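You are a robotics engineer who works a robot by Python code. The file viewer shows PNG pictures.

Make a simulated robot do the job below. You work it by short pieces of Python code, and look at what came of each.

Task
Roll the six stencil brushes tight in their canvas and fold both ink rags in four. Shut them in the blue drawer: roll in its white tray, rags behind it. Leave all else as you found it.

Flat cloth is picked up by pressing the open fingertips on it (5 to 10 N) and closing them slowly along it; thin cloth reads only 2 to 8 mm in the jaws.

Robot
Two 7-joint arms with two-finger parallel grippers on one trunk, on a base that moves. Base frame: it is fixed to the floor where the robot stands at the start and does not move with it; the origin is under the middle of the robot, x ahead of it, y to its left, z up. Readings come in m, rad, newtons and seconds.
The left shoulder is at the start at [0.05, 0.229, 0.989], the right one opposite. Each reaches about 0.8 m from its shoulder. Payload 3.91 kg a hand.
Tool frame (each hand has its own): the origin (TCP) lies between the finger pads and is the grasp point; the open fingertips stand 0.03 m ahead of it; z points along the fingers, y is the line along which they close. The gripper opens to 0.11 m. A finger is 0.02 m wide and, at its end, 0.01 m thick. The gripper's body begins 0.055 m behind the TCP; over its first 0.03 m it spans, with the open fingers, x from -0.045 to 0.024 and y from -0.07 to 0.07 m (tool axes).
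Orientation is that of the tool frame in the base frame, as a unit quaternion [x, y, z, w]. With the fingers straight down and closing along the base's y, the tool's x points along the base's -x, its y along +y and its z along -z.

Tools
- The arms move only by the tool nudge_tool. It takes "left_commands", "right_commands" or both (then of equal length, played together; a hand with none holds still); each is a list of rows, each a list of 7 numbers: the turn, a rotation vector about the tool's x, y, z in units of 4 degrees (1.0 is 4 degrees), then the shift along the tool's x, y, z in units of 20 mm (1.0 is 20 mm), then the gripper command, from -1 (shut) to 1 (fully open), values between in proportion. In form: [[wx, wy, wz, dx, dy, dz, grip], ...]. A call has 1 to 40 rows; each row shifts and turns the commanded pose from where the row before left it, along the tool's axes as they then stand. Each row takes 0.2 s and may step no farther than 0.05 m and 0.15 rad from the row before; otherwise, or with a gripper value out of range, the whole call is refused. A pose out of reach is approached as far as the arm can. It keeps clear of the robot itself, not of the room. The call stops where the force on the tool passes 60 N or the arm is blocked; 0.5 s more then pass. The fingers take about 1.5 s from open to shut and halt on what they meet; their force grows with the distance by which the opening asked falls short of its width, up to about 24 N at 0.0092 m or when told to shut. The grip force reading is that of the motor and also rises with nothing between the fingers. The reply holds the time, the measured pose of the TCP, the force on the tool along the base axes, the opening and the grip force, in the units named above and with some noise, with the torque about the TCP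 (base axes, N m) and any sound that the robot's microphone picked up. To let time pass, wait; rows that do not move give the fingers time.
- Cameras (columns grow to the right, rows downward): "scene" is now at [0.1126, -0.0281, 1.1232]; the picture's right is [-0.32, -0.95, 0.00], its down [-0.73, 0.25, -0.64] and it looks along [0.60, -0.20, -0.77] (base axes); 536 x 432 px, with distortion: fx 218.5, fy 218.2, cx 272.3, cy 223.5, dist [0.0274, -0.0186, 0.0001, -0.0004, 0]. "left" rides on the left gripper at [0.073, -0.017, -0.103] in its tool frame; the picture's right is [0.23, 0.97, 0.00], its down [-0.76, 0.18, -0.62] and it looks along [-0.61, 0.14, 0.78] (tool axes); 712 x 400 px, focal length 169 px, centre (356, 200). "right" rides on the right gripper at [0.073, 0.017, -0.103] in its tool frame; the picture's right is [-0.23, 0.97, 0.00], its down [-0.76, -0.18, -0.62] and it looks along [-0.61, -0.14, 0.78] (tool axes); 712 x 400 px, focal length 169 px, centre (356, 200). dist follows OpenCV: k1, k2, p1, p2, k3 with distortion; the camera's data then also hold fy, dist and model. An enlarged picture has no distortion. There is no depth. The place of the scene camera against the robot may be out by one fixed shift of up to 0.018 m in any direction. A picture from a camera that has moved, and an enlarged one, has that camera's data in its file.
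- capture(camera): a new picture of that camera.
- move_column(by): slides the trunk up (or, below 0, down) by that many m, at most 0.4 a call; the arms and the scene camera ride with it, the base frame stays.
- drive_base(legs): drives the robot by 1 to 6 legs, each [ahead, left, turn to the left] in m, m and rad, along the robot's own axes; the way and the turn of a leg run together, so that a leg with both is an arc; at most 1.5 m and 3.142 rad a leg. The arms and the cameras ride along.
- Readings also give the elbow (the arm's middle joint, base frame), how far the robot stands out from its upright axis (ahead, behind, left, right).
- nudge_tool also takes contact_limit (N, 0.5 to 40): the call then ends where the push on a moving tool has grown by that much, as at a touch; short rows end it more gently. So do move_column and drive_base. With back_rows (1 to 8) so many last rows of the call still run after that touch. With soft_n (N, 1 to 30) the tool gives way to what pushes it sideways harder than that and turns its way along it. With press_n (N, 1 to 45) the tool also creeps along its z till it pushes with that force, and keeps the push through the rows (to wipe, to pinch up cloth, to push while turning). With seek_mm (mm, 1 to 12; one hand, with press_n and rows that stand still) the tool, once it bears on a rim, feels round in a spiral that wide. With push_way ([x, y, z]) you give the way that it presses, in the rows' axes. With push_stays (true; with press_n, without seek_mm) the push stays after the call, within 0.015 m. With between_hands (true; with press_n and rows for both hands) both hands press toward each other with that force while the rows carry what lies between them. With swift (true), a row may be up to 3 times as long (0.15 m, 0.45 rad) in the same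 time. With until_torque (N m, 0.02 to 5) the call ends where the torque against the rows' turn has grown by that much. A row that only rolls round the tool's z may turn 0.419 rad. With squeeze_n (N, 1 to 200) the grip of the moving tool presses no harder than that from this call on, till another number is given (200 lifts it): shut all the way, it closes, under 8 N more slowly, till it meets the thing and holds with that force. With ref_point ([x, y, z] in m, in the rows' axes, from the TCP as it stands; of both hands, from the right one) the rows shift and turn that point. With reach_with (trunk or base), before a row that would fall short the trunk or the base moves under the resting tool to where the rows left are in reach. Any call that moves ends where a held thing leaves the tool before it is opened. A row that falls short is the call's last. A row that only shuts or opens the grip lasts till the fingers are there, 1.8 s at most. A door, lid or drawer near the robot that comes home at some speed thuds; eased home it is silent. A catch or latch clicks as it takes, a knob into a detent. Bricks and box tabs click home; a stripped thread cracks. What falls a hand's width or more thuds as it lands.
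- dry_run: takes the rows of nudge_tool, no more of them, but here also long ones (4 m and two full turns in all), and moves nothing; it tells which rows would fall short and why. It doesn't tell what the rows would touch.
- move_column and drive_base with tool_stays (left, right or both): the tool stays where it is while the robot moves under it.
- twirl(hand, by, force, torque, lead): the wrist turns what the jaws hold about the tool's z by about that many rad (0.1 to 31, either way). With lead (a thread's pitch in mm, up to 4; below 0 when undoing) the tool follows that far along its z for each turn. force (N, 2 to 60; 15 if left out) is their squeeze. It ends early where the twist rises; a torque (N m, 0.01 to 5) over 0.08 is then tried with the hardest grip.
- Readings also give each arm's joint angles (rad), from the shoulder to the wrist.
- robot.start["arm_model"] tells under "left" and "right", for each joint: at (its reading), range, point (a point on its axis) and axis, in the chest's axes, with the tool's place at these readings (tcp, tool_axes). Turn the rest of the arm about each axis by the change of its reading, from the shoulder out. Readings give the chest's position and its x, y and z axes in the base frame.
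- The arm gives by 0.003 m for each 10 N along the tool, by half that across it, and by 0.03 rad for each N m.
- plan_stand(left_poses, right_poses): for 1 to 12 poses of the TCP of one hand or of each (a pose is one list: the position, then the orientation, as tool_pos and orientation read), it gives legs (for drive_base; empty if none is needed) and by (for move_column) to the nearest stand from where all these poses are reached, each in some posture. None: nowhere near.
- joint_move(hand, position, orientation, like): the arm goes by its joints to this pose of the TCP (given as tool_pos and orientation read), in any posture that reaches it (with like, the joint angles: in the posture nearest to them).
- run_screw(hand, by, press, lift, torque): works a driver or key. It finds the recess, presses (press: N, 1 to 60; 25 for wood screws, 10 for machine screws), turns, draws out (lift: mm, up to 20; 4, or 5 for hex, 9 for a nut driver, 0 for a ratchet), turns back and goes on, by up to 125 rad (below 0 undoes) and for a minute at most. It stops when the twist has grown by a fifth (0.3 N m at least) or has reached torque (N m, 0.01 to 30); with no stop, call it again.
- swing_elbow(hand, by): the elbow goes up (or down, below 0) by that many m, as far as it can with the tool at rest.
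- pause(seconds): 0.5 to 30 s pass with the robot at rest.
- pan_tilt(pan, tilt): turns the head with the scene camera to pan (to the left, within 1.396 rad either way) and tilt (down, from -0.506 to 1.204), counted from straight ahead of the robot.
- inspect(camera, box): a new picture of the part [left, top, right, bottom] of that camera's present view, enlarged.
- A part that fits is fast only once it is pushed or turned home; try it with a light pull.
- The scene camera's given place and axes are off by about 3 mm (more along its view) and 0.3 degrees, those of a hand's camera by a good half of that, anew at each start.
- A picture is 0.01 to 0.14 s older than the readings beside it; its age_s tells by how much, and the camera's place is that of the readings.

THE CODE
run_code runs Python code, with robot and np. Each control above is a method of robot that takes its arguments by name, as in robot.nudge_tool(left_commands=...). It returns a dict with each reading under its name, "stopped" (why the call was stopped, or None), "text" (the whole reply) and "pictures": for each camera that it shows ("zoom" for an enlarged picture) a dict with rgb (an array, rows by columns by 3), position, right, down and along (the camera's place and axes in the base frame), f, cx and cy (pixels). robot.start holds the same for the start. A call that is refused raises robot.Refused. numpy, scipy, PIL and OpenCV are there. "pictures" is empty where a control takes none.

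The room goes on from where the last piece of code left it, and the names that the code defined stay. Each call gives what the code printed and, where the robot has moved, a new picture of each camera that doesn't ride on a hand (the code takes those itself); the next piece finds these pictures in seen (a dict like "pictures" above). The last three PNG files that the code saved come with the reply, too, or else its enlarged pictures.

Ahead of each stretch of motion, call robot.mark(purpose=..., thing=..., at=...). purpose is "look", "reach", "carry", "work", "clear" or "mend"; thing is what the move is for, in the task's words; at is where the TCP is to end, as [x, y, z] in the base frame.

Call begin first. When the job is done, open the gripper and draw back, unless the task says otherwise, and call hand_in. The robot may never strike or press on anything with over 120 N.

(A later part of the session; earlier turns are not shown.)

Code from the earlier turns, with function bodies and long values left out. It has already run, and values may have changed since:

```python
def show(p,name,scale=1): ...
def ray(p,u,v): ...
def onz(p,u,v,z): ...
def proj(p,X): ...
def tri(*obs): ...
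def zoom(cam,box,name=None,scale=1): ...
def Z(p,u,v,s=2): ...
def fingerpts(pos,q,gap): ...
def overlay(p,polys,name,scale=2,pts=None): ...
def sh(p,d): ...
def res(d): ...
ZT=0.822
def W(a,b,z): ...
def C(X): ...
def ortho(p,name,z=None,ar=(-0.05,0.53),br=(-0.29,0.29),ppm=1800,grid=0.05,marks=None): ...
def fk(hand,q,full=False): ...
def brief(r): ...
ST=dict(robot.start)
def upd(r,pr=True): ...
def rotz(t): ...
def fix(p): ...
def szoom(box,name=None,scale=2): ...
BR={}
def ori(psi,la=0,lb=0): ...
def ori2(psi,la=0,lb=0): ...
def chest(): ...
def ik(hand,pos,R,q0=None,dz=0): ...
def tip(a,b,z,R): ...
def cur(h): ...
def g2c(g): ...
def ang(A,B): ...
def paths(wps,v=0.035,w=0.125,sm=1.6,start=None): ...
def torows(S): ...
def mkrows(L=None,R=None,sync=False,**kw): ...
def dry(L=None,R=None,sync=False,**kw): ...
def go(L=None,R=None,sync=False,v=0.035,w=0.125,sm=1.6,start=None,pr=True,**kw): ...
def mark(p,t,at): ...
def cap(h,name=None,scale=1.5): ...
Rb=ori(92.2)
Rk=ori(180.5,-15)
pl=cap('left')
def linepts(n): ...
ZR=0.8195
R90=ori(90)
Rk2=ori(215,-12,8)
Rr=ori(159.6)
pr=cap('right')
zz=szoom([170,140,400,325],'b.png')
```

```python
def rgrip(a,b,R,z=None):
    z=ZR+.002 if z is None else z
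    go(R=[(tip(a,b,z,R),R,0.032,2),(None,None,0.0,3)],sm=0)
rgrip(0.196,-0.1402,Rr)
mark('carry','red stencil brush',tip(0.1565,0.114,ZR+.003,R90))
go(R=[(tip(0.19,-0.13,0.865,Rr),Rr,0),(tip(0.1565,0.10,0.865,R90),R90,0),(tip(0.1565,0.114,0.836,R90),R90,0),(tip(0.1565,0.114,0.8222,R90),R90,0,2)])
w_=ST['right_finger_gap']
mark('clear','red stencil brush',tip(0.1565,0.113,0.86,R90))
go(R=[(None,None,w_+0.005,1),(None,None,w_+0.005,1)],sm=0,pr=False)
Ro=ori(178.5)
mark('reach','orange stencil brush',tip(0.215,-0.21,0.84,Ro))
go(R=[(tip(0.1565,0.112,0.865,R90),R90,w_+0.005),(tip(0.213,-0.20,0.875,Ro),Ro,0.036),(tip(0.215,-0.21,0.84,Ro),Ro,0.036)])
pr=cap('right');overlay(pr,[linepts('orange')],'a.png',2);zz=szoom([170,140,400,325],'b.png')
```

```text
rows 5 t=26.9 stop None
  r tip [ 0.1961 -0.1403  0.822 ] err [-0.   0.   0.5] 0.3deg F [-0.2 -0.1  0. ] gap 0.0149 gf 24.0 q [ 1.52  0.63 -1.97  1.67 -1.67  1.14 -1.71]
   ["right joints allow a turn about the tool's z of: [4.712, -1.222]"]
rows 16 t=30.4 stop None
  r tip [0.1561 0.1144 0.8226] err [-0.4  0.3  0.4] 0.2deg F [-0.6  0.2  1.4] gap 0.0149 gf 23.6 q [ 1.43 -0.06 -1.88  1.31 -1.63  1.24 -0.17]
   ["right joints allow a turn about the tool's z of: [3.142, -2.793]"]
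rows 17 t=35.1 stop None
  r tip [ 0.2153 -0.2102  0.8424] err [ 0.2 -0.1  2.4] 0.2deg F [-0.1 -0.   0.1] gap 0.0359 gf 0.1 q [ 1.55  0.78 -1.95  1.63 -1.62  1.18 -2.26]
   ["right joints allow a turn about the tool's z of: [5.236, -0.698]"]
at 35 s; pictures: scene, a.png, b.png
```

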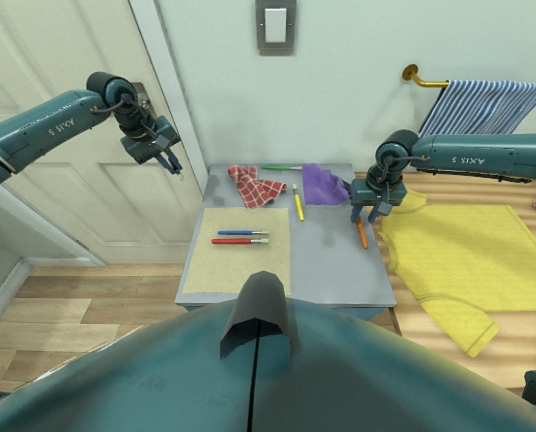

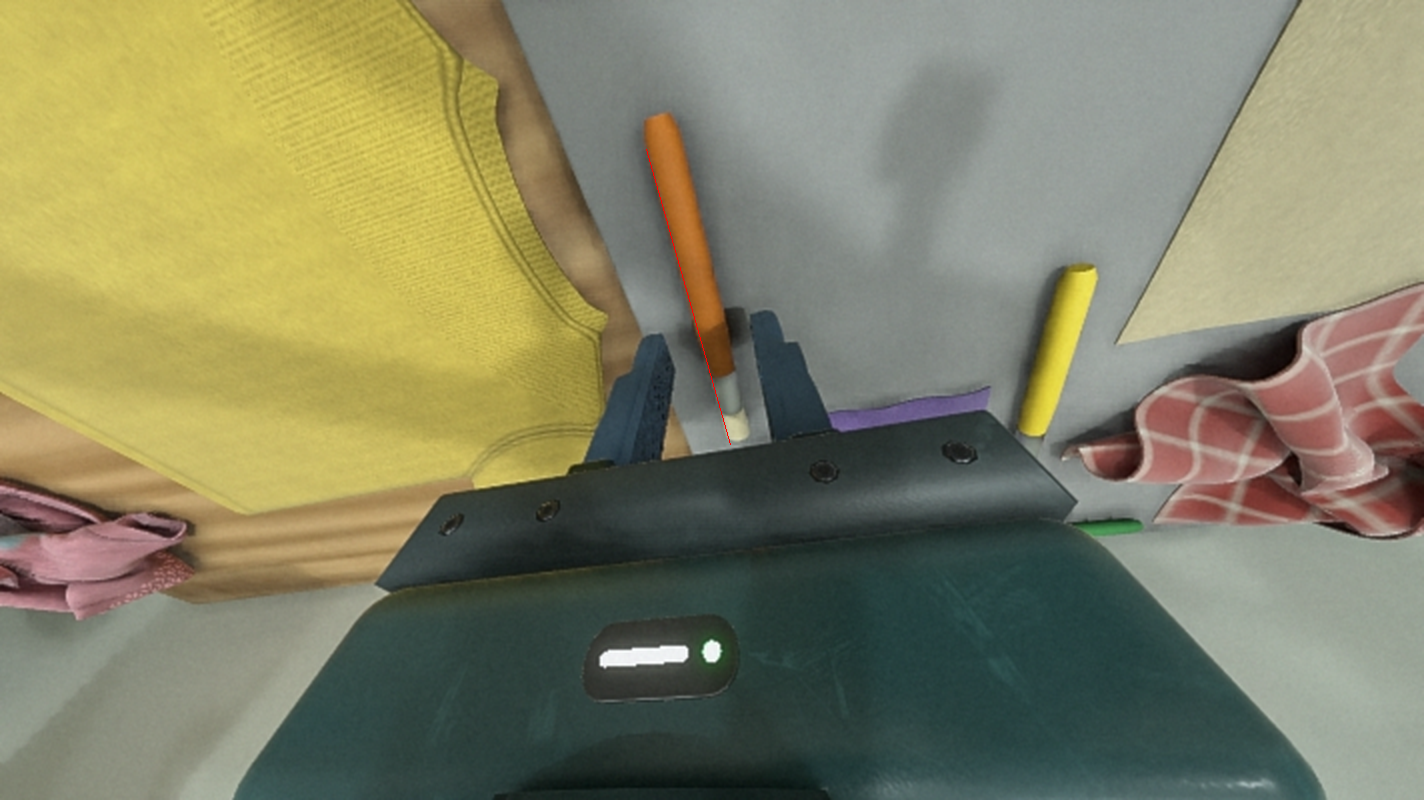

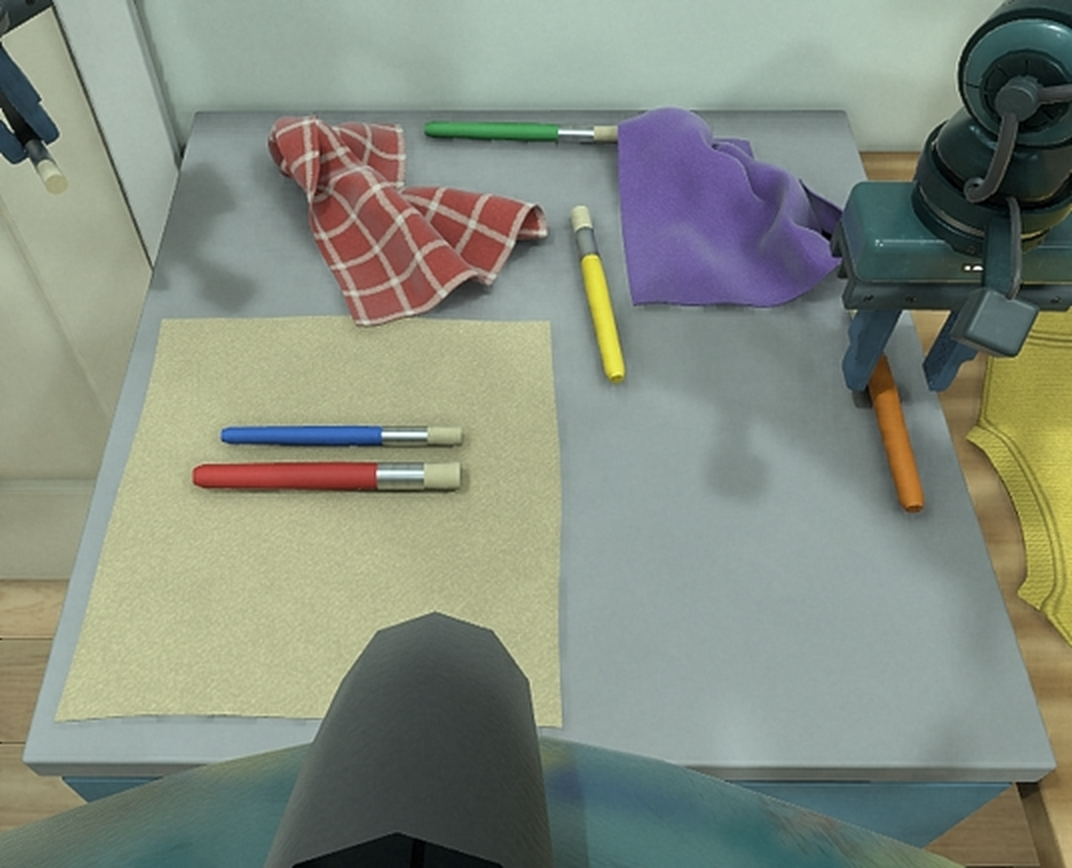

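```python
T_=C(onz(*Z(pr,659,116),ZR+.008));H_=C(onz(*Z(pr,738,438),ZR+.008));print(T_,H_)
m=(T_+H_)/2
rgrip(0.213,m[1],Ro)
mark('carry','orange stencil brush',tip(0.128,0.114,ZR+.003,R90))
go(R=[(tip(0.205,-0.20,0.865,Ro),Ro,0),(tip(0.128,0.10,0.865,R90),R90,0),(tip(0.128,0.114,0.836,R90),R90,0),(tip(0.128,0.114,0.8228,R90),R90,0,2)])
w_=ST['right_finger_gap']
mark('work','stencil brushes: gather the row',tip(0.157,0.114,0.825,R90))
go(R=[(None,None,w_+0.005,1),(None,None,w_+0.005,1)],sm=0,pr=False)
go(R=[(tip(0.128,0.114,0.846,R90),R90,w_+0.005,1.5),(tip(0.14,0.114,0.85,R90),R90,0.06,1.5),(tip(0.155,0.114,0.848,R90),R90,0.09,2)],sm=1)
pr=cap('right','a.png');zz=szoom([170,140,400,325],'b.png')
```

```text
[ 0.1347 -0.2073  0.8275] [ 0.2898 -0.2129  0.8275]
rows 5 t=37.1 stop None
  r tip [ 0.2133 -0.2103  0.8212] err [ 0.2 -0.1 -0.3] 0.3deg F [ 0.  -0.1  0.3] gap 0.0141 gf 23.3 q [ 1.5   0.77 -1.96  1.61 -1.64  1.14 -2.25]
   ["right joints allow a turn about the tool's z of: [5.236, -0.698]"]
rows 19 t=41.4 stop None
  r tip [0.1277 0.1143 0.8246] err [-0.4  0.1  1.8] 0.4deg F [1.4 0.2 5.8] gap 0.0141 gf 23.2 q [ 1.43 -0.04 -1.87  1.44 -1.68  1.25 -0.06]
   ["right joints allow a turn about the tool's z of: [3.142, -2.793]"]
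rows 6 t=44.4 stop None
  r tip [0.1547 0.1136 0.8463] err [-0.1 -0.3 -1.7] 0.4deg F [-0.2 -0.1 -0.1] gap 0.0903 gf 0.1 q [ 1.46 -0.04 -1.83  1.35 -1.62  1.3  -0.16]
   ["right joints allow a turn about the tool's z of: [3.142, -2.793]"]
at 44 s; pictures: scene, a.png, b.png
```

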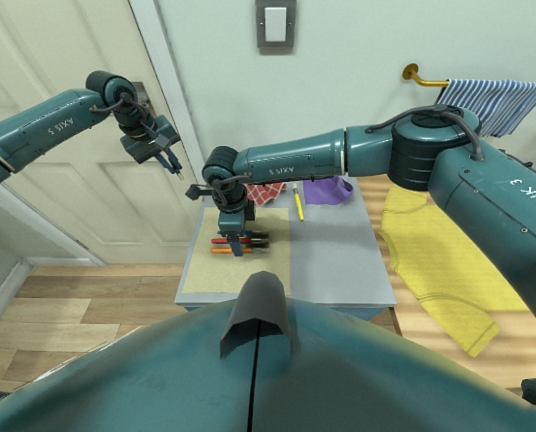

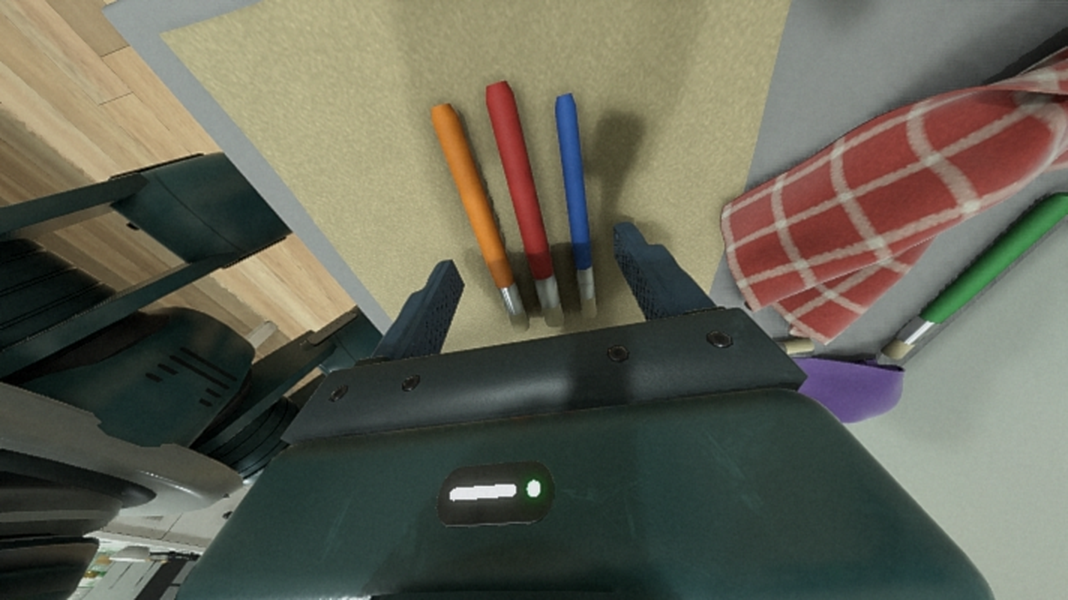

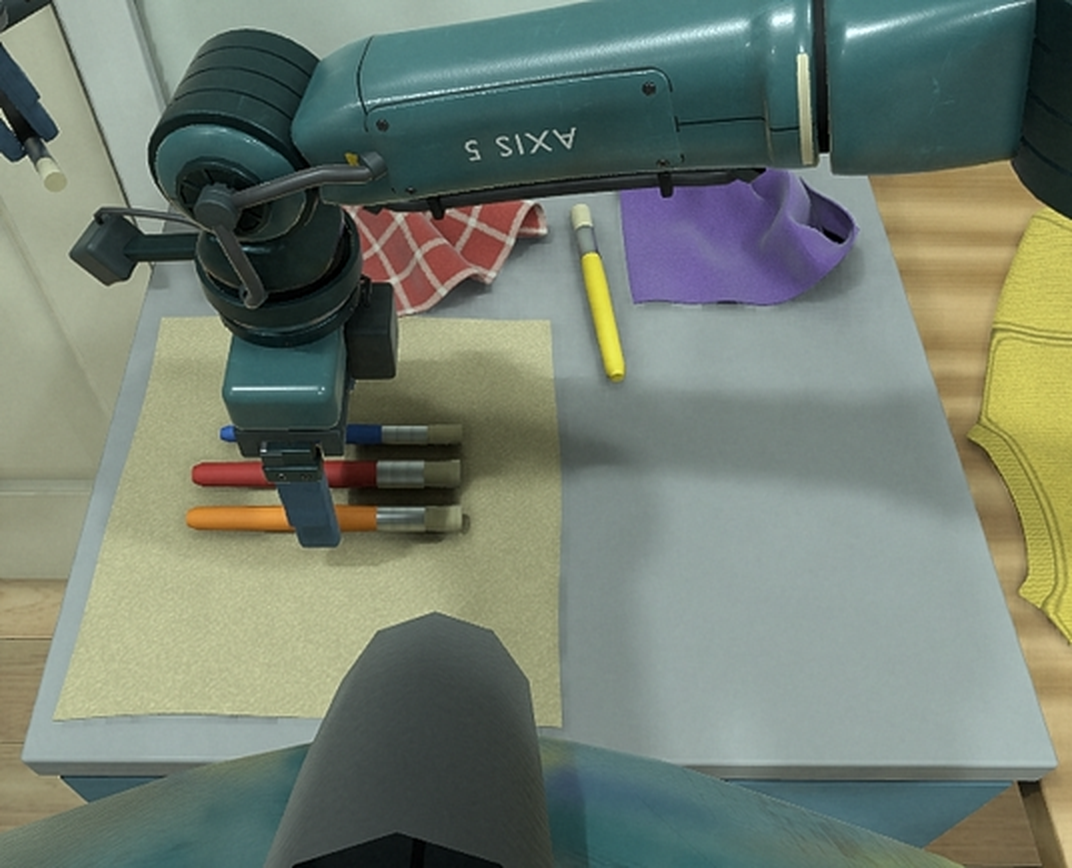

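```python
go(R=[(tip(0.155,0.114,0.826,R90),R90,0.09,1),(tip(0.155,0.114,0.8225,R90),R90,0.09,1)],sm=1)
go(R=[(tip(0.165,0.114,0.8228,R90),R90,0.047,9),(None,None,0.0425,3),(None,None,0.0425,1)],sm=0)
pr=cap('right','a.png');zz=szoom([190,200,300,290],'b.png')
```

```text
rows 3 t=45.2 stop None
  r tip [0.1548 0.1139 0.8226] err [-0.3  0.   0.1] 0.3deg F [0.  0.  0.1] gap 0.0903 gf 0.1 q [ 1.42 -0.05 -1.86  1.32 -1.66  1.26 -0.16]
   ["right joints allow a turn about the tool's z of: [3.142, -2.793]"]
rows 13 t=48.1 stop None
  r tip [0.1646 0.1141 0.8225] err [-0.5  0.  -0.3] 0.1deg F [-0.4  0.2 -0.1] gap 0.0428 gf 1.3 q [ 1.41 -0.06 -1.86  1.28 -1.65  1.26 -0.2 ]
   ["right joints allow a turn about the tool's z of: [3.142, -2.793]"]
at 48 s; pictures: scene, a.png, b.png
```

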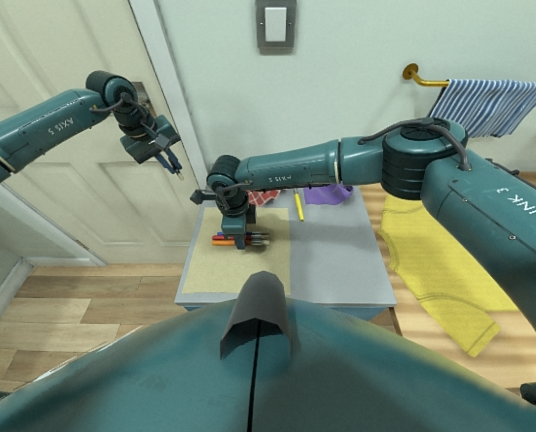

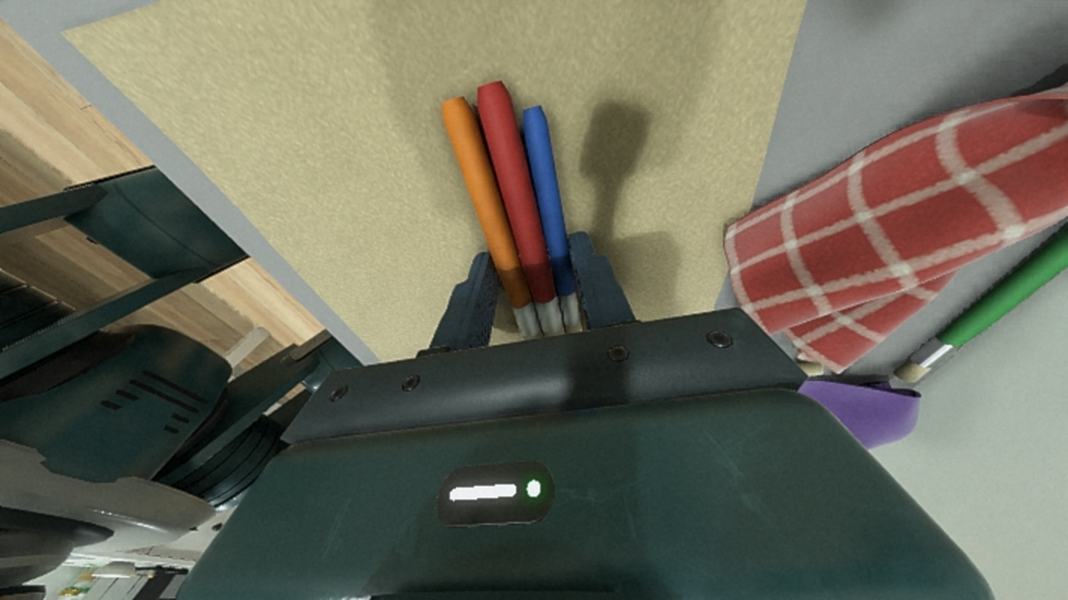

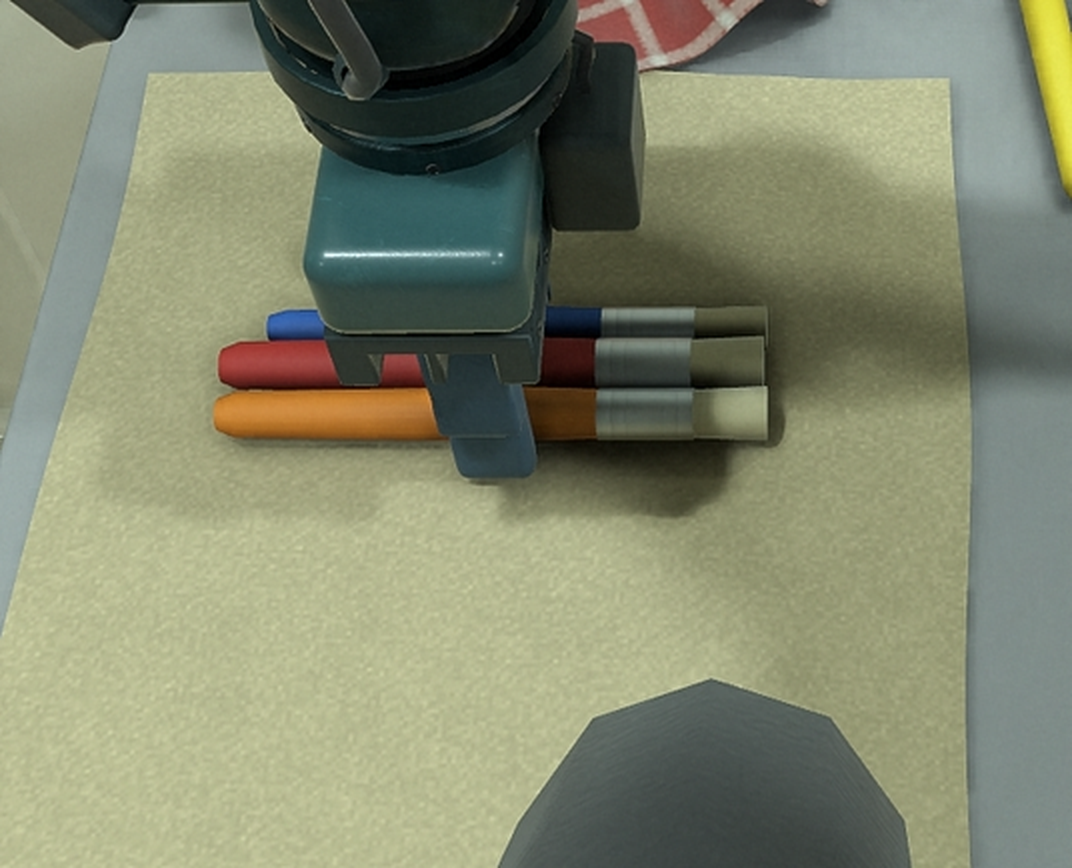

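```python
go(R=[(None,None,0.05,1),(None,None,0.05,1)],sm=0,pr=False)
Ry=ori(185.4);Rk3=ori(-90,0,-15)
mark('carry','black stencil brush',tip(0.174,0.107,0.852,Rk3))
wR=[(tip(0.165,0.112,0.87,R90),R90,0.05),(tip(0.215,-0.13,0.89,ori(170)),ori(170),0.034)]
wL=[(None,None,0,6),(tip(0.174,0.12,0.885,Rk3),Rk3,0),(tip(0.174,0.107,0.853,Rk3),Rk3,0)]
go(wL,wR)
pl=cap('left');zz=szoom([190,200,300,290],'b.png')
overlay(pl,[],'a.png',2)
```

```text
rows 17 t=52.7 stop None
  l tip [0.1734 0.1067 0.8525] err [-0.5 -0.4 -0.6] 0.4deg F [ 0.5 -0.1 -0.3] gap 0.0109 gf 24.5 q [ 1.24  0.3  -1.55  1.58 -1.96  1.75 -0.3 ]
  r tip [ 0.2149 -0.1298  0.89  ] err [-0.1  0.1  0. ] 0.2deg F [-0.2 -0.1  0. ] gap 0.0355 gf 0.0 q [ 1.58  0.64 -1.83  1.66 -1.58  1.32 -1.94]
   ["left joints allow a turn about the tool's z of: [2.793, -3.316]", "right joints allow a turn about the tool's z of: [4.887, -1.047]"]
at 53 s; pictures: scene, b.png, a.png
```

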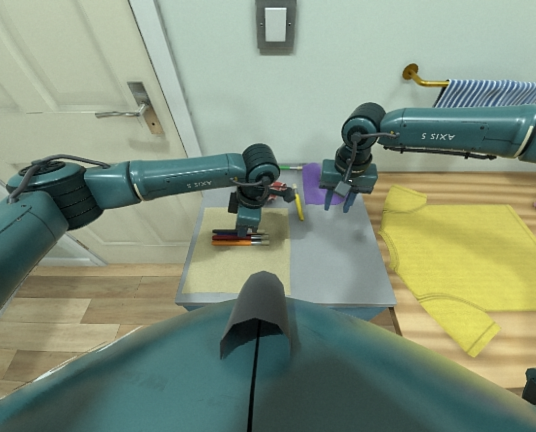

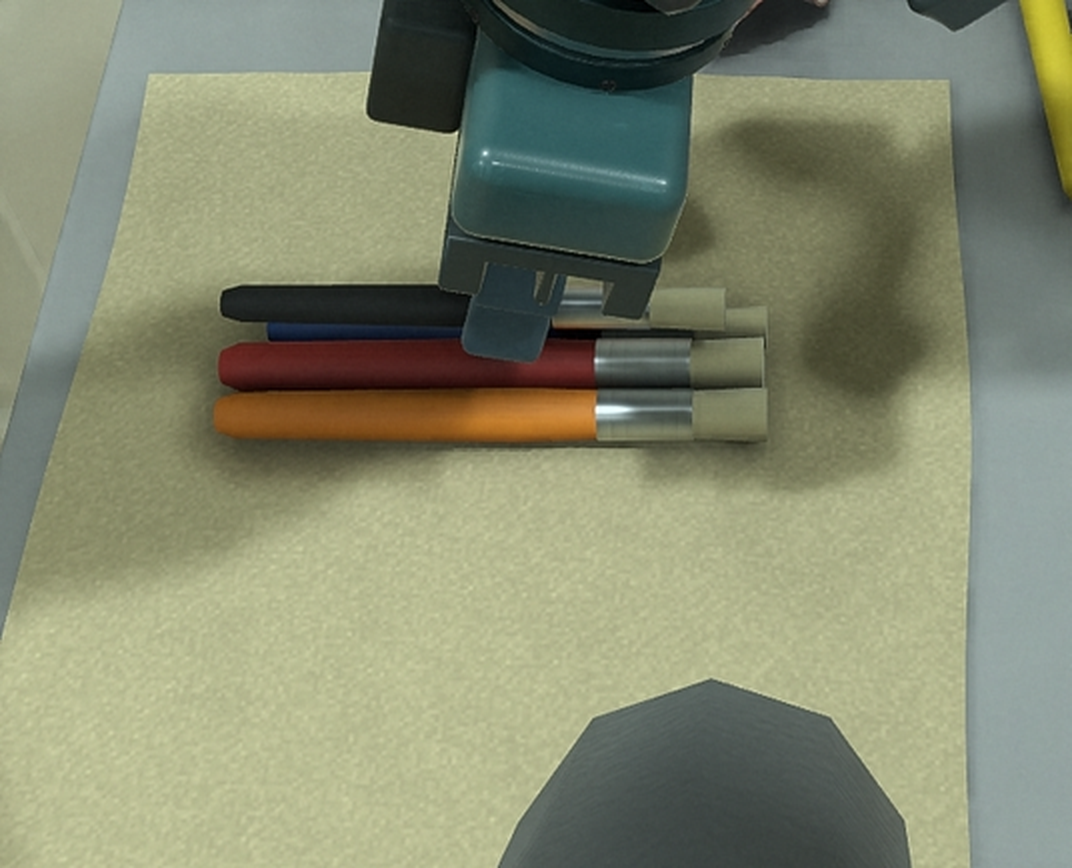

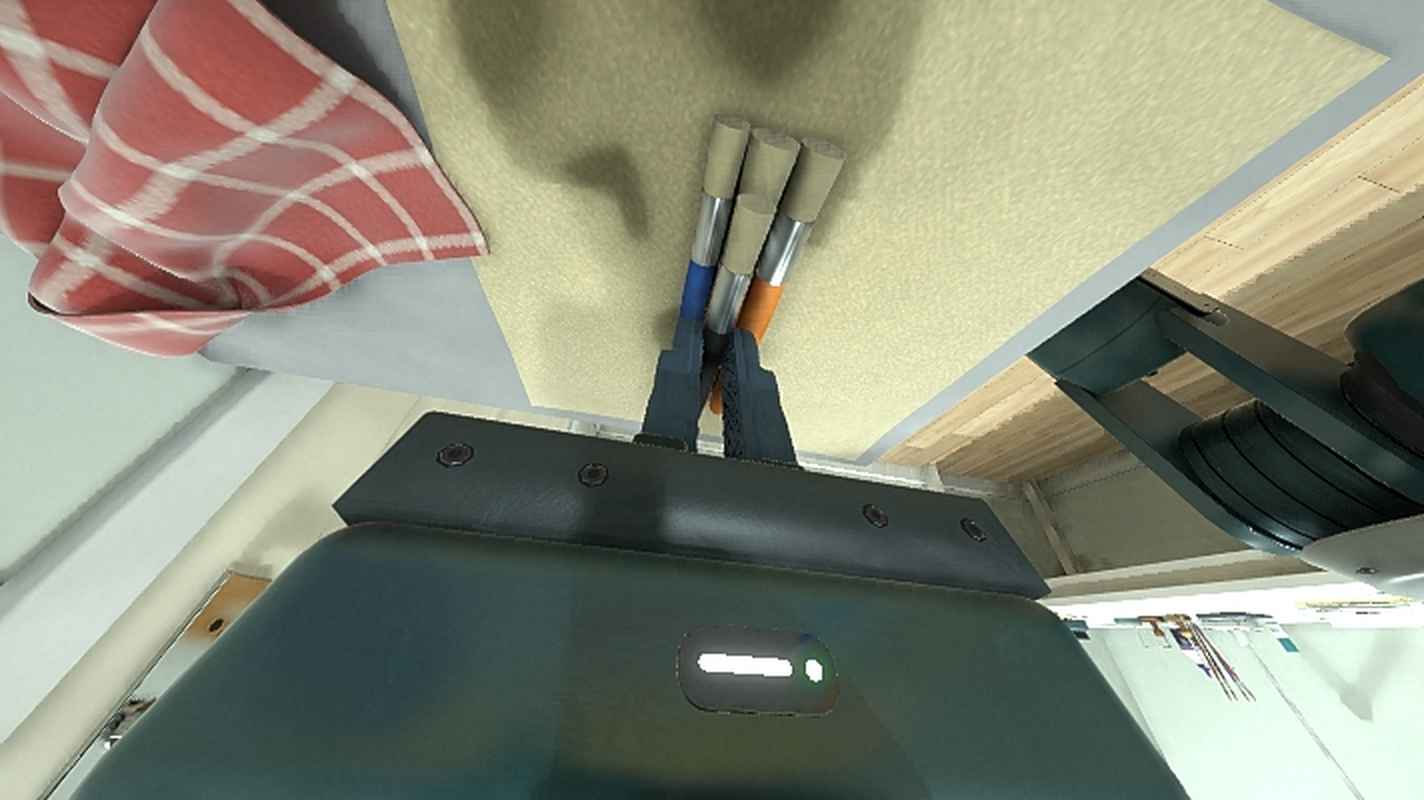

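```python
for n,(u,v),z in [('blue tip',(731,121),0.829),('red tip',(774,136),0.831),('orange tip',(823,148),0.8305),('blue ferr',(703,262),0.829),('orange ferr',(767,283),0.8305),('black tip',(755,202),0.855),('black ferr',(717,333),0.855)]:
    print(n,C(onz(*Z(pl,u,v),z)))
for n,(u,v),z in [('blue',(767,324),0.829),('red',(764,361),0.831),('orange',(767,413),0.8305),('black',(725,309),0.855),('black tail',(221,303),0.855),('red tail',(220,365),0.831)]:
    print(n,C(onz(*Z(zz,u,v),z)))
print(C(tri(Z(pl,755,202),Z(zz,725,309))[0]),C(tri(Z(pl,774,136),Z(zz,764,361))[0]),C(tri(Z(pl,731,121),Z(zz,767,324))[0]))
```

```text
blue tip [0.1846 0.034  0.829 ]
red tip [0.1706 0.0341 0.831 ]
orange tip [0.1542 0.0336 0.8305]
blue ferr [0.184  0.0828 0.829 ]
orange ferr [0.1548 0.0847 0.8305]
black tip [0.1739 0.0444 0.855 ]
black ferr [0.1734 0.0969 0.855 ]
blue [0.1843 0.0349 0.829 ]
red [0.1707 0.0356 0.831 ]
orange [0.1543 0.0346 0.8305]
black [0.1715 0.0457 0.855 ]
black tail [0.1732 0.18   0.855 ]
red tail [0.1691 0.1848 0.831 ]
[0.1735 0.0457 0.852 ] [0.1707 0.0349 0.8305] [0.1847 0.0346 0.8282]
at 53 s; pictures: none, as the robot has not moved
```

```python
mark('carry','black stencil brush',tip(0.1805,0.100,0.842,Rk3))
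go(L=[(tip(0.1806,0.100,0.846,Rk3),Rk3,0,2),(tip(0.1806,0.100,0.8420,Rk3),Rk3,0,2)],sm=1)
mark('clear','black stencil brush',tip(0.1805,0.100,0.87,Rk3))
go(L=[(None,None,0.016,1),(None,None,0.016,1)],sm=0)
pl=cap('left','a.png',2);zz=szoom([190,200,300,290],'b.png')
```

```text
rows 5 t=53.9 stop None
  l tip [0.1813 0.1003 0.8428] err [0.6 0.5 0.8] 0.6deg F [ 0.  -0.1  0.2] gap 0.0109 gf 24.0 q [ 1.23  0.27 -1.56  1.52 -1.98  1.72 -0.31]
   ["left joints allow a turn about the tool's z of: [2.618, -3.491]"]
rows 2 t=54.9 stop None
  l tip [0.1812 0.1001 0.8427] err [-0.1 -0.1 -0.1] 0.0deg F [ 0.  -0.1  0.2] gap 0.0160 gf 0.1 q [ 1.23  0.27 -1.56  1.52 -1.98  1.72 -0.31]
   ["left joints allow a turn about the tool's z of: [2.618, -3.491]"]
at 55 s; pictures: scene, a.png, b.png
```

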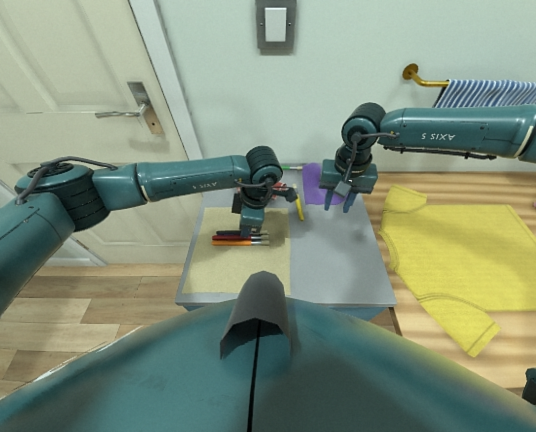

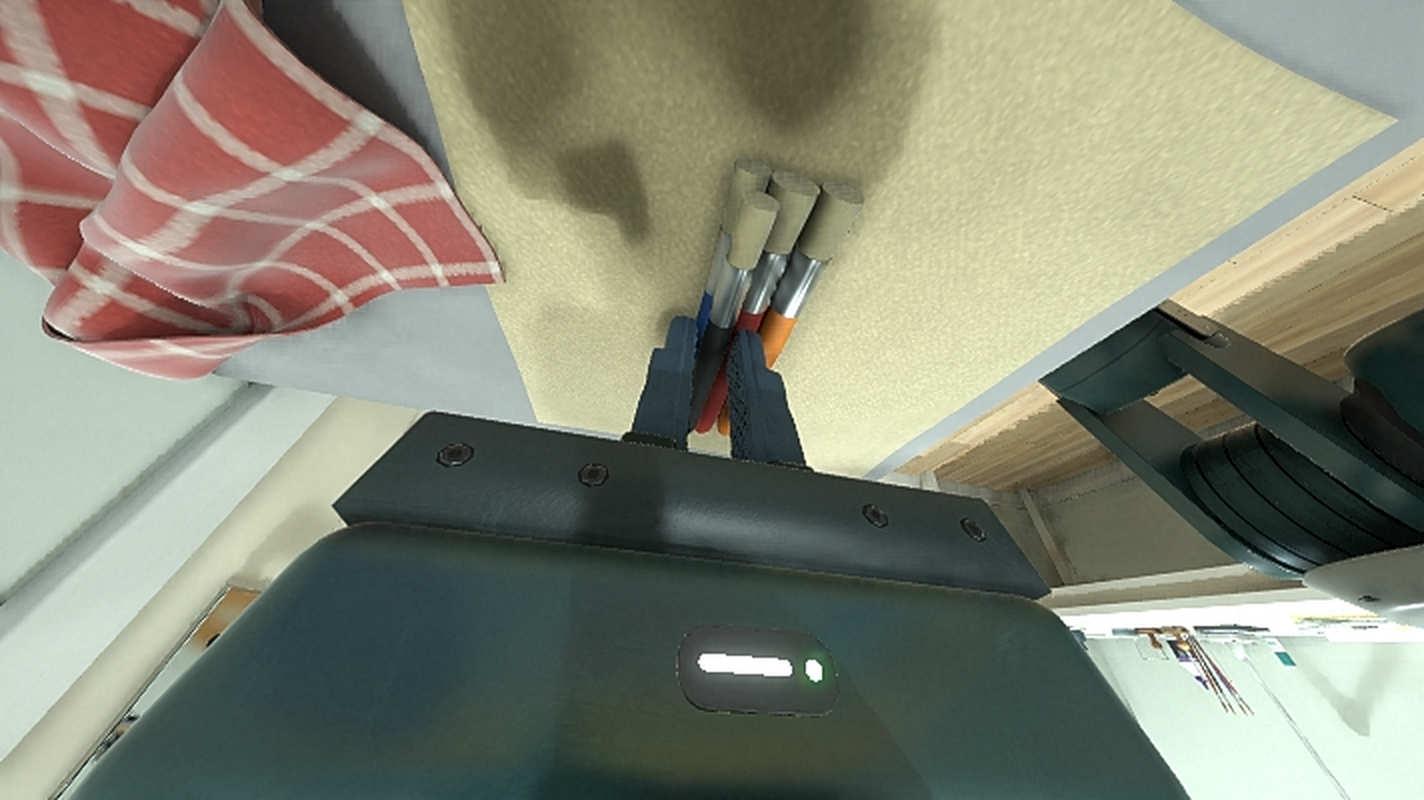

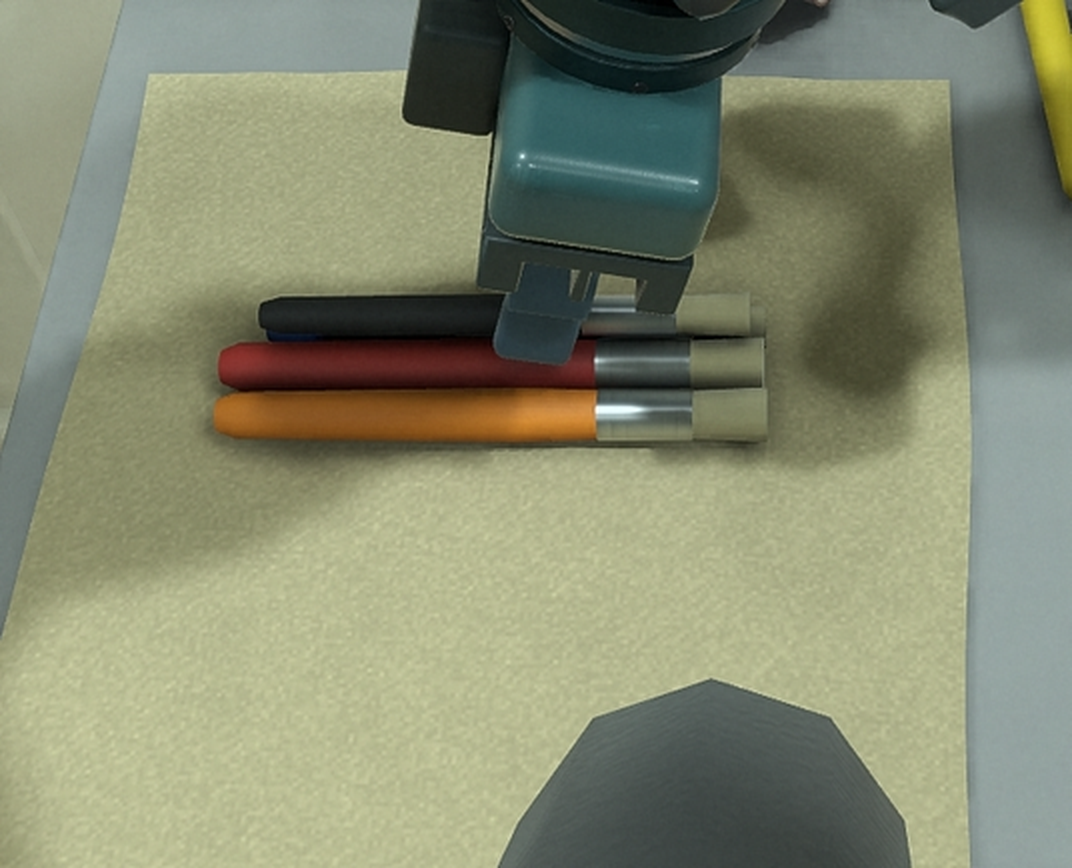

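```python
pr=cap('right')
T_,H_=BR['yellow'];u_=(H_-T_)/np.linalg.norm(H_-T_);g_=T_+0.007*u_+[-0.005,0.004,0]
mark('reach','yellow stencil brush',tip(g_[0],g_[1],0.84,Ry))
wL=[(tip(0.1812,0.10,0.885,Rk3),Rk3,0.016),(tip(0.20,0.25,0.93,ori(0)),ori(0),0.035),(tip(0.24,0.35,0.93,ori(80)),ori(80),0.035)]
wR=[(None,None,0.034,9),(tip(g_[0],g_[1]-0.005,0.87,Ry),Ry,0.032),(tip(g_[0],g_[1],0.84,Ry),Ry,0.032)]
go(wL,wR,w=0.14)
pr=cap('right');overlay(pr,[linepts('yellow'),linepts('green')],'a.png',2);zz=szoom([170,140,400,325],'b.png')
```

```text
rows 25 t=60.2 stop None
  l tip [0.2406 0.3502 0.931 ] err [ 0.8 -0.   1. ] 0.5deg F [-0.1 -0.   0. ] gap 0.0340 gf 0.0 q [ 1.27  0.92 -1.25  1.53 -1.76  1.65  1.97]
  r tip [ 0.2327 -0.0531  0.8396] err [-0.  -0.1 -0.4] 0.2deg F [-0.1 -0.2  0.3] gap 0.0325 gf 0.1 q [ 1.48  0.36 -1.86  1.42 -1.61  1.24 -2.16]
   ["left joints allow a turn about the tool's z of: [4.887, -1.047]", "right joints allow a turn about the tool's z of: [5.061, -0.698]"]
at 60 s; pictures: scene, a.png, b.png
```

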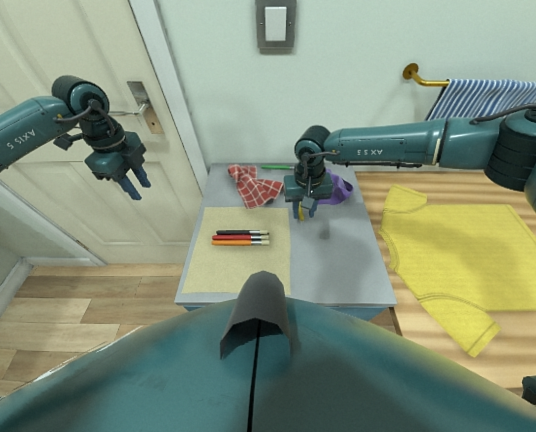

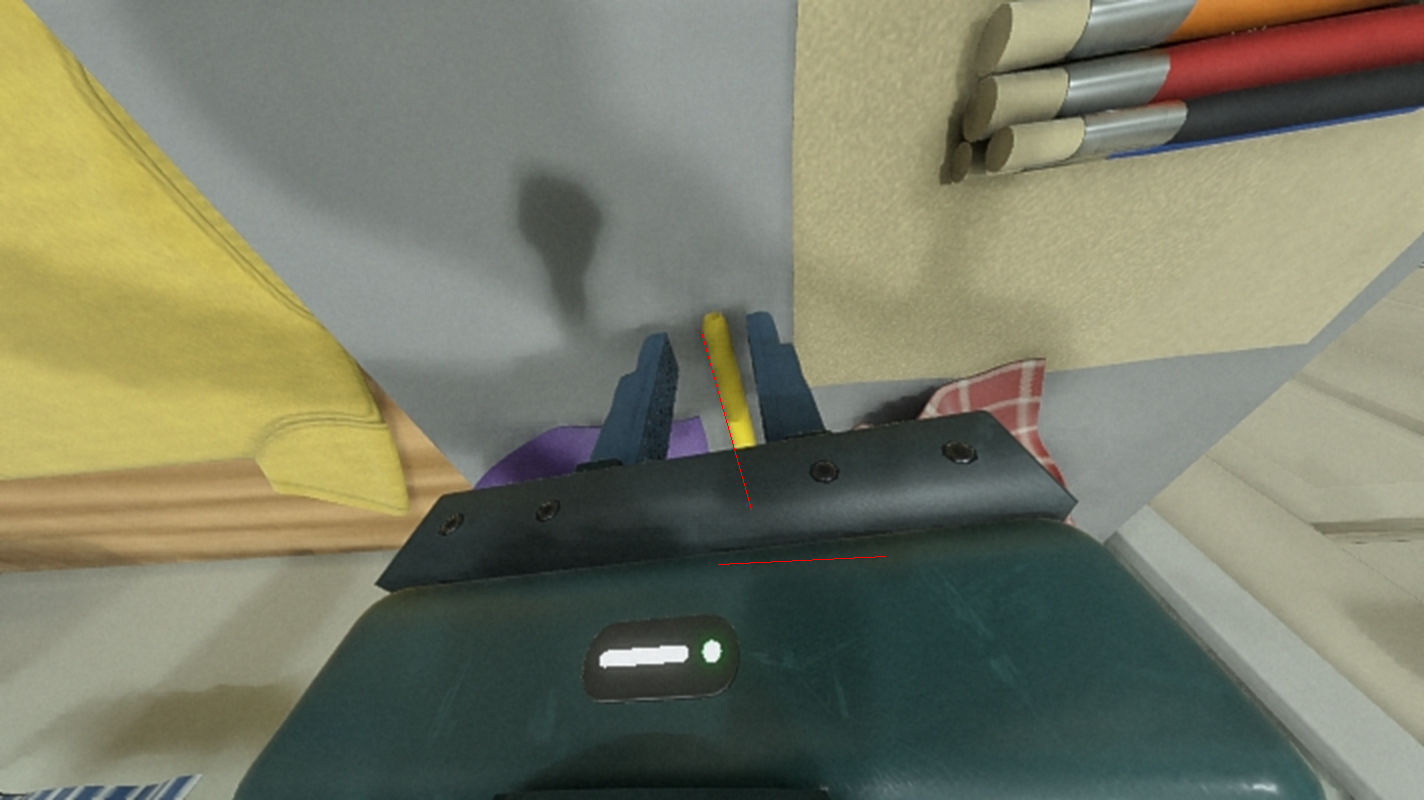

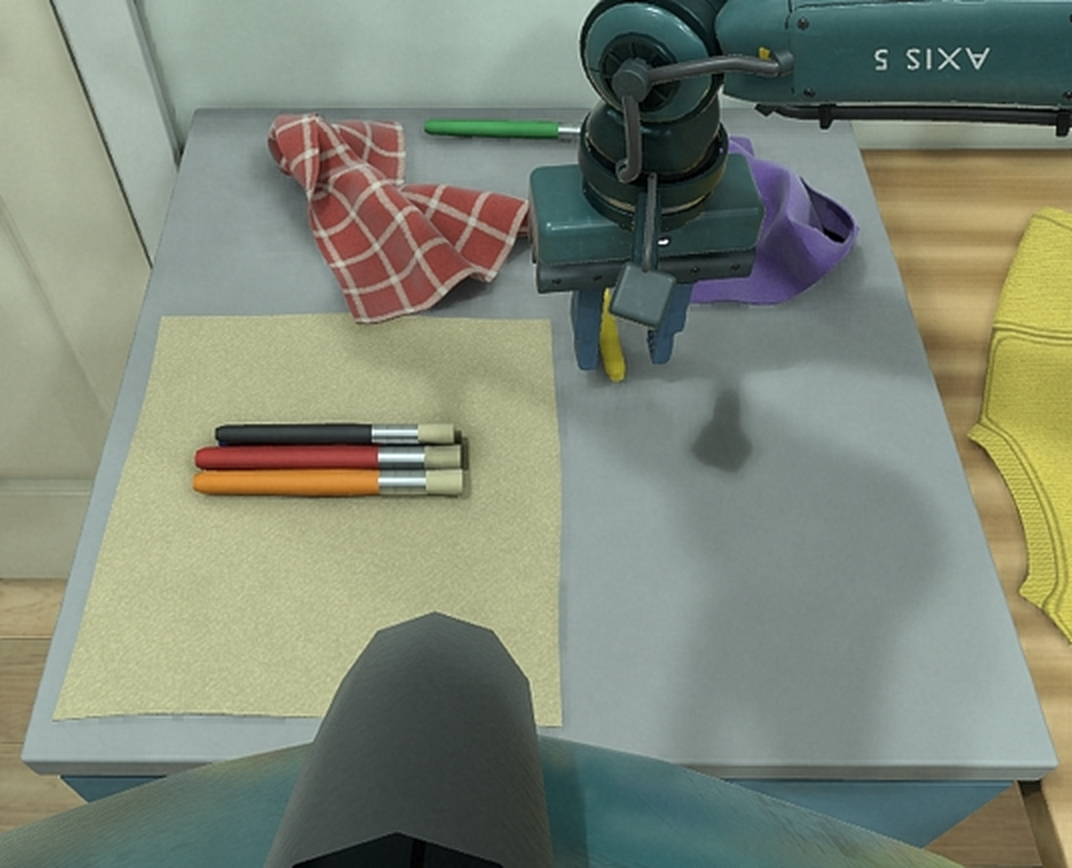

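```python
T_=C(onz(*Z(pr,713,321),ZR+.006));H_=C(onz(*Z(pr,743,445),ZR+.006));print(T_,H_)
u_=(H_-T_)/np.linalg.norm(H_-T_);g_=T_+0.008*u_
rgrip(g_[0],g_[1],Ry,0.8215)
mark('carry','yellow stencil brush',tip(0.158,0.192,0.84,R90))
w1=[(tip(g_[0]-.005,g_[1],0.885,Ry),Ry,0),(tip(0.158,0.17,0.885,R90),R90,0),(tip(0.158,0.192,0.853,R90),R90,0)]
go(R=w1)
pr=cap('right','a.png',2);zz=szoom([190,200,300,290],'b.png')
```

```text
[ 0.2275 -0.0516  0.8255] [ 0.3122 -0.0444  0.8255]
rows 5 t=62.2 stop None
  r tip [ 0.2352 -0.0507  0.8218] err [-0.3  0.1  0.3] 0.3deg F [-0.2 -0.4  0.1] gap 0.0130 gf 23.8 q [ 1.45  0.35 -1.87  1.38 -1.62  1.22 -2.18]
   ["right joints allow a turn about the tool's z of: [5.236, -0.698]"]
rows 18 t=66.2 stop None
  r tip [0.1589 0.1918 0.8524] err [ 0.8 -0.2 -0.6] 0.3deg F [-0.4 -0.2 -0.3] gap 0.0130 gf 23.8 q [ 1.44 -0.31 -1.83  1.01 -1.57  1.32 -0.23]
   ["right joints allow a turn about the tool's z of: [3.142, -2.618]"]
at 66 s; pictures: scene, a.png, b.png
```

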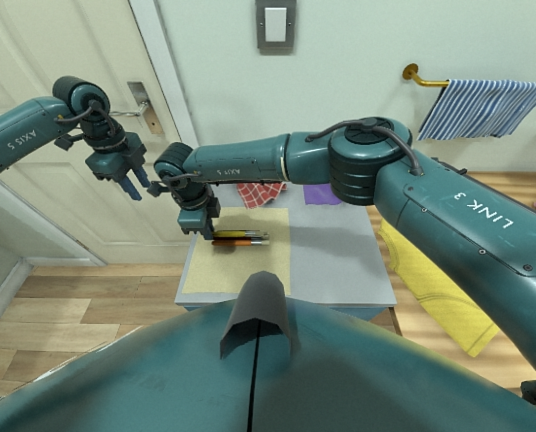

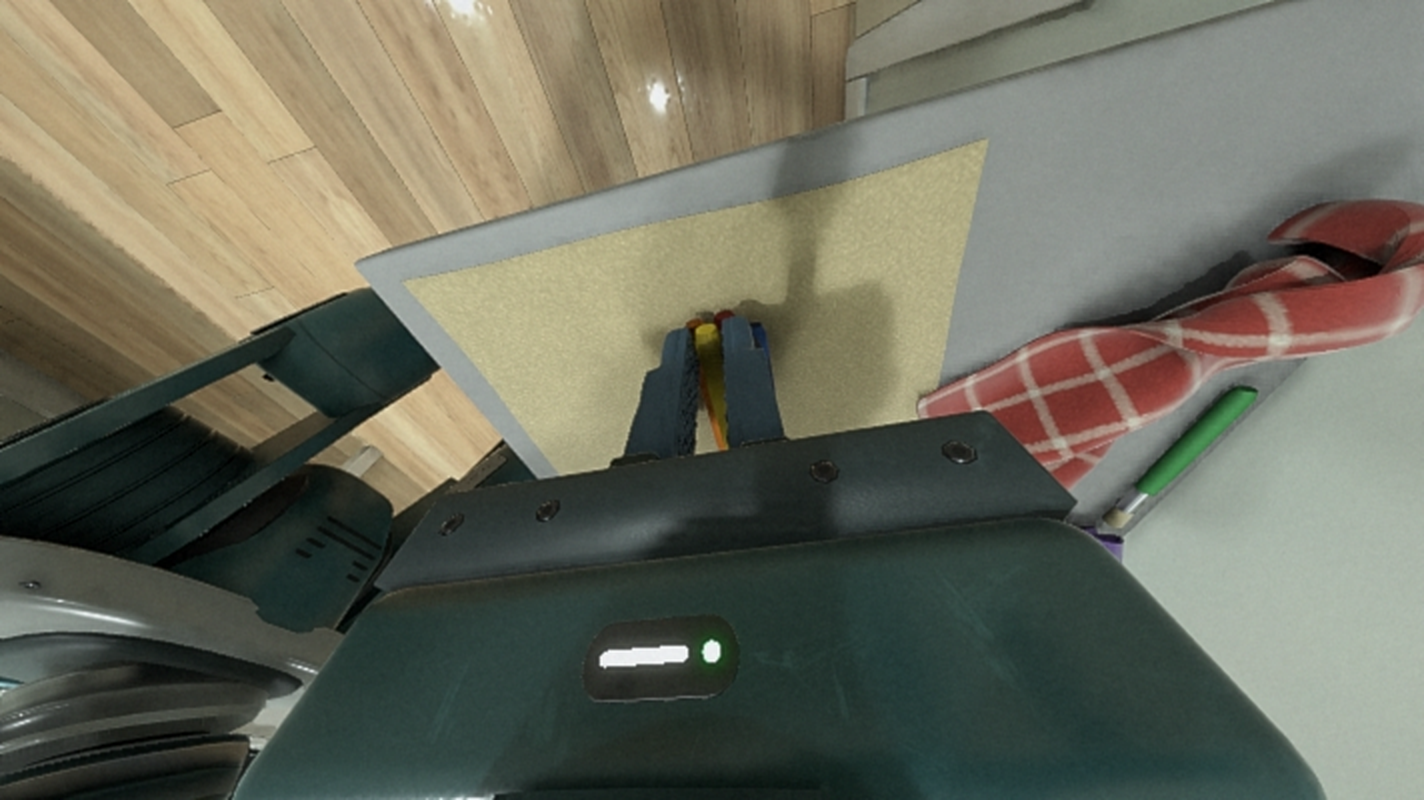

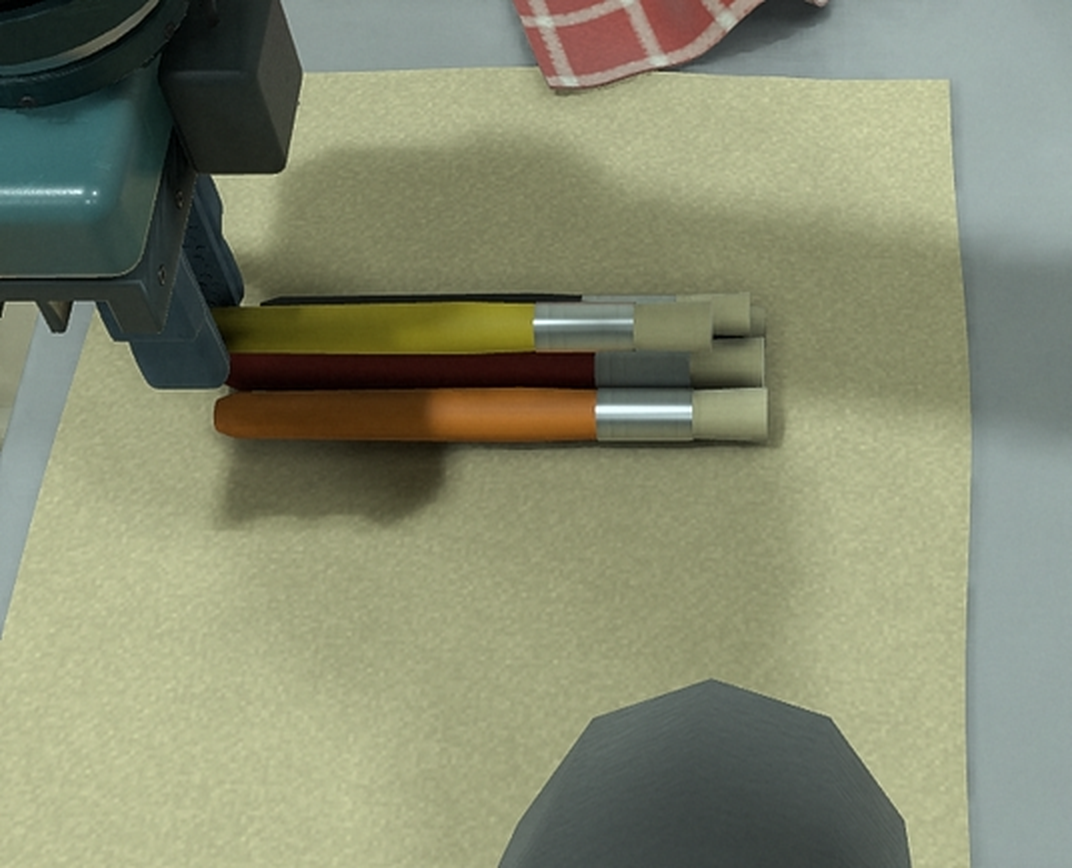

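```python
for u,v in[(712,326),(240,330)]: print(C(onz(*Z(zz,u,v),0.858)))
go(R=[(tip(0.1590,0.191,0.842,R90),R90,0,2),(tip(0.1590,0.191,0.8385,R90),R90,0,2)],sm=1)
mark('clear','yellow stencil brush',tip(0.159,0.191,0.87,R90))
go(R=[(None,None,0.018,1),(None,None,0.018,1)],sm=0)
zz=szoom([190,200,300,290],'b.png')
s45=np.sqrt(.5)
Rg=ori(45,-45*s45,-45*s45)
wg=[(tip(0.159,0.191,0.885,R90),R90,0.02),(tip(0.36,0.02,0.91,Rg),Rg,0.044),(tip(0.43,0.005,0.865,Rg),Rg,0.044),(tip(0.452,0.025,0.832,Rg),Rg,0.044)]
dry(R=wg)
for dz in(0,-0.05,-0.1,-0.15): print(dz,ik('right',wg[-1][0],Rg,dz=dz))
```

```text
[0.1639 0.0488 0.858 ]
[0.1624 0.1725 0.858 ]
rows 5 t=67.4 stop None
  r tip [0.1587 0.1918 0.8383] err [-0.1  1.  -0.2] 0.5deg F [-0.1 -0.4  0.1] gap 0.0130 gf 23.9 q [ 1.41 -0.33 -1.84  0.97 -1.57  1.31 -0.26]
   ["right joints allow a turn about the tool's z of: [3.142, -2.618]"]
rows 2 t=68.2 stop None
  r tip [0.1587 0.1919 0.8383] err [-0.   0.1  0. ] 0.0deg F [-0.  -0.4  0.2] gap 0.0181 gf 0.1 q [ 1.41 -0.33 -1.84  0.97 -1.57  1.31 -0.26]
   ["right joints allow a turn about the tool's z of: [3.142, -2.618]"]
rows 16
every row is in reach
0 (array([ 1.1988,  0.0389, -1.4647,  0.4679, -1.376 ,  0.5701, -0.6265]), np.float64(5.806288335864058e-07), np.float64(8.42031965178555e-06))
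-0.05 (array([ 1.2892,  0.1427, -1.5241,  0.6872, -1.4738,  0.606 , -0.3935]), np.float64(1.2153188963915147e-07), np.float64(4.163110824751603e-06))
-0.1 (array([ 1.3761,  0.1968, -1.5345,  0.8048, -1.5146,  0.6681, -0.2725]), np.float64(6.029578098750199e-08), np.float64(3.7024740564963546e-06))
-0.15 (array([ 1.4582,  0.2253, -1.5226,  0.868 , -1.5232,  0.7422, -0.2076]), np.float64(8.310798727018188e-08), np.float64(3.652595151111344e-06))
at 68 s; pictures: scene, b.png
```

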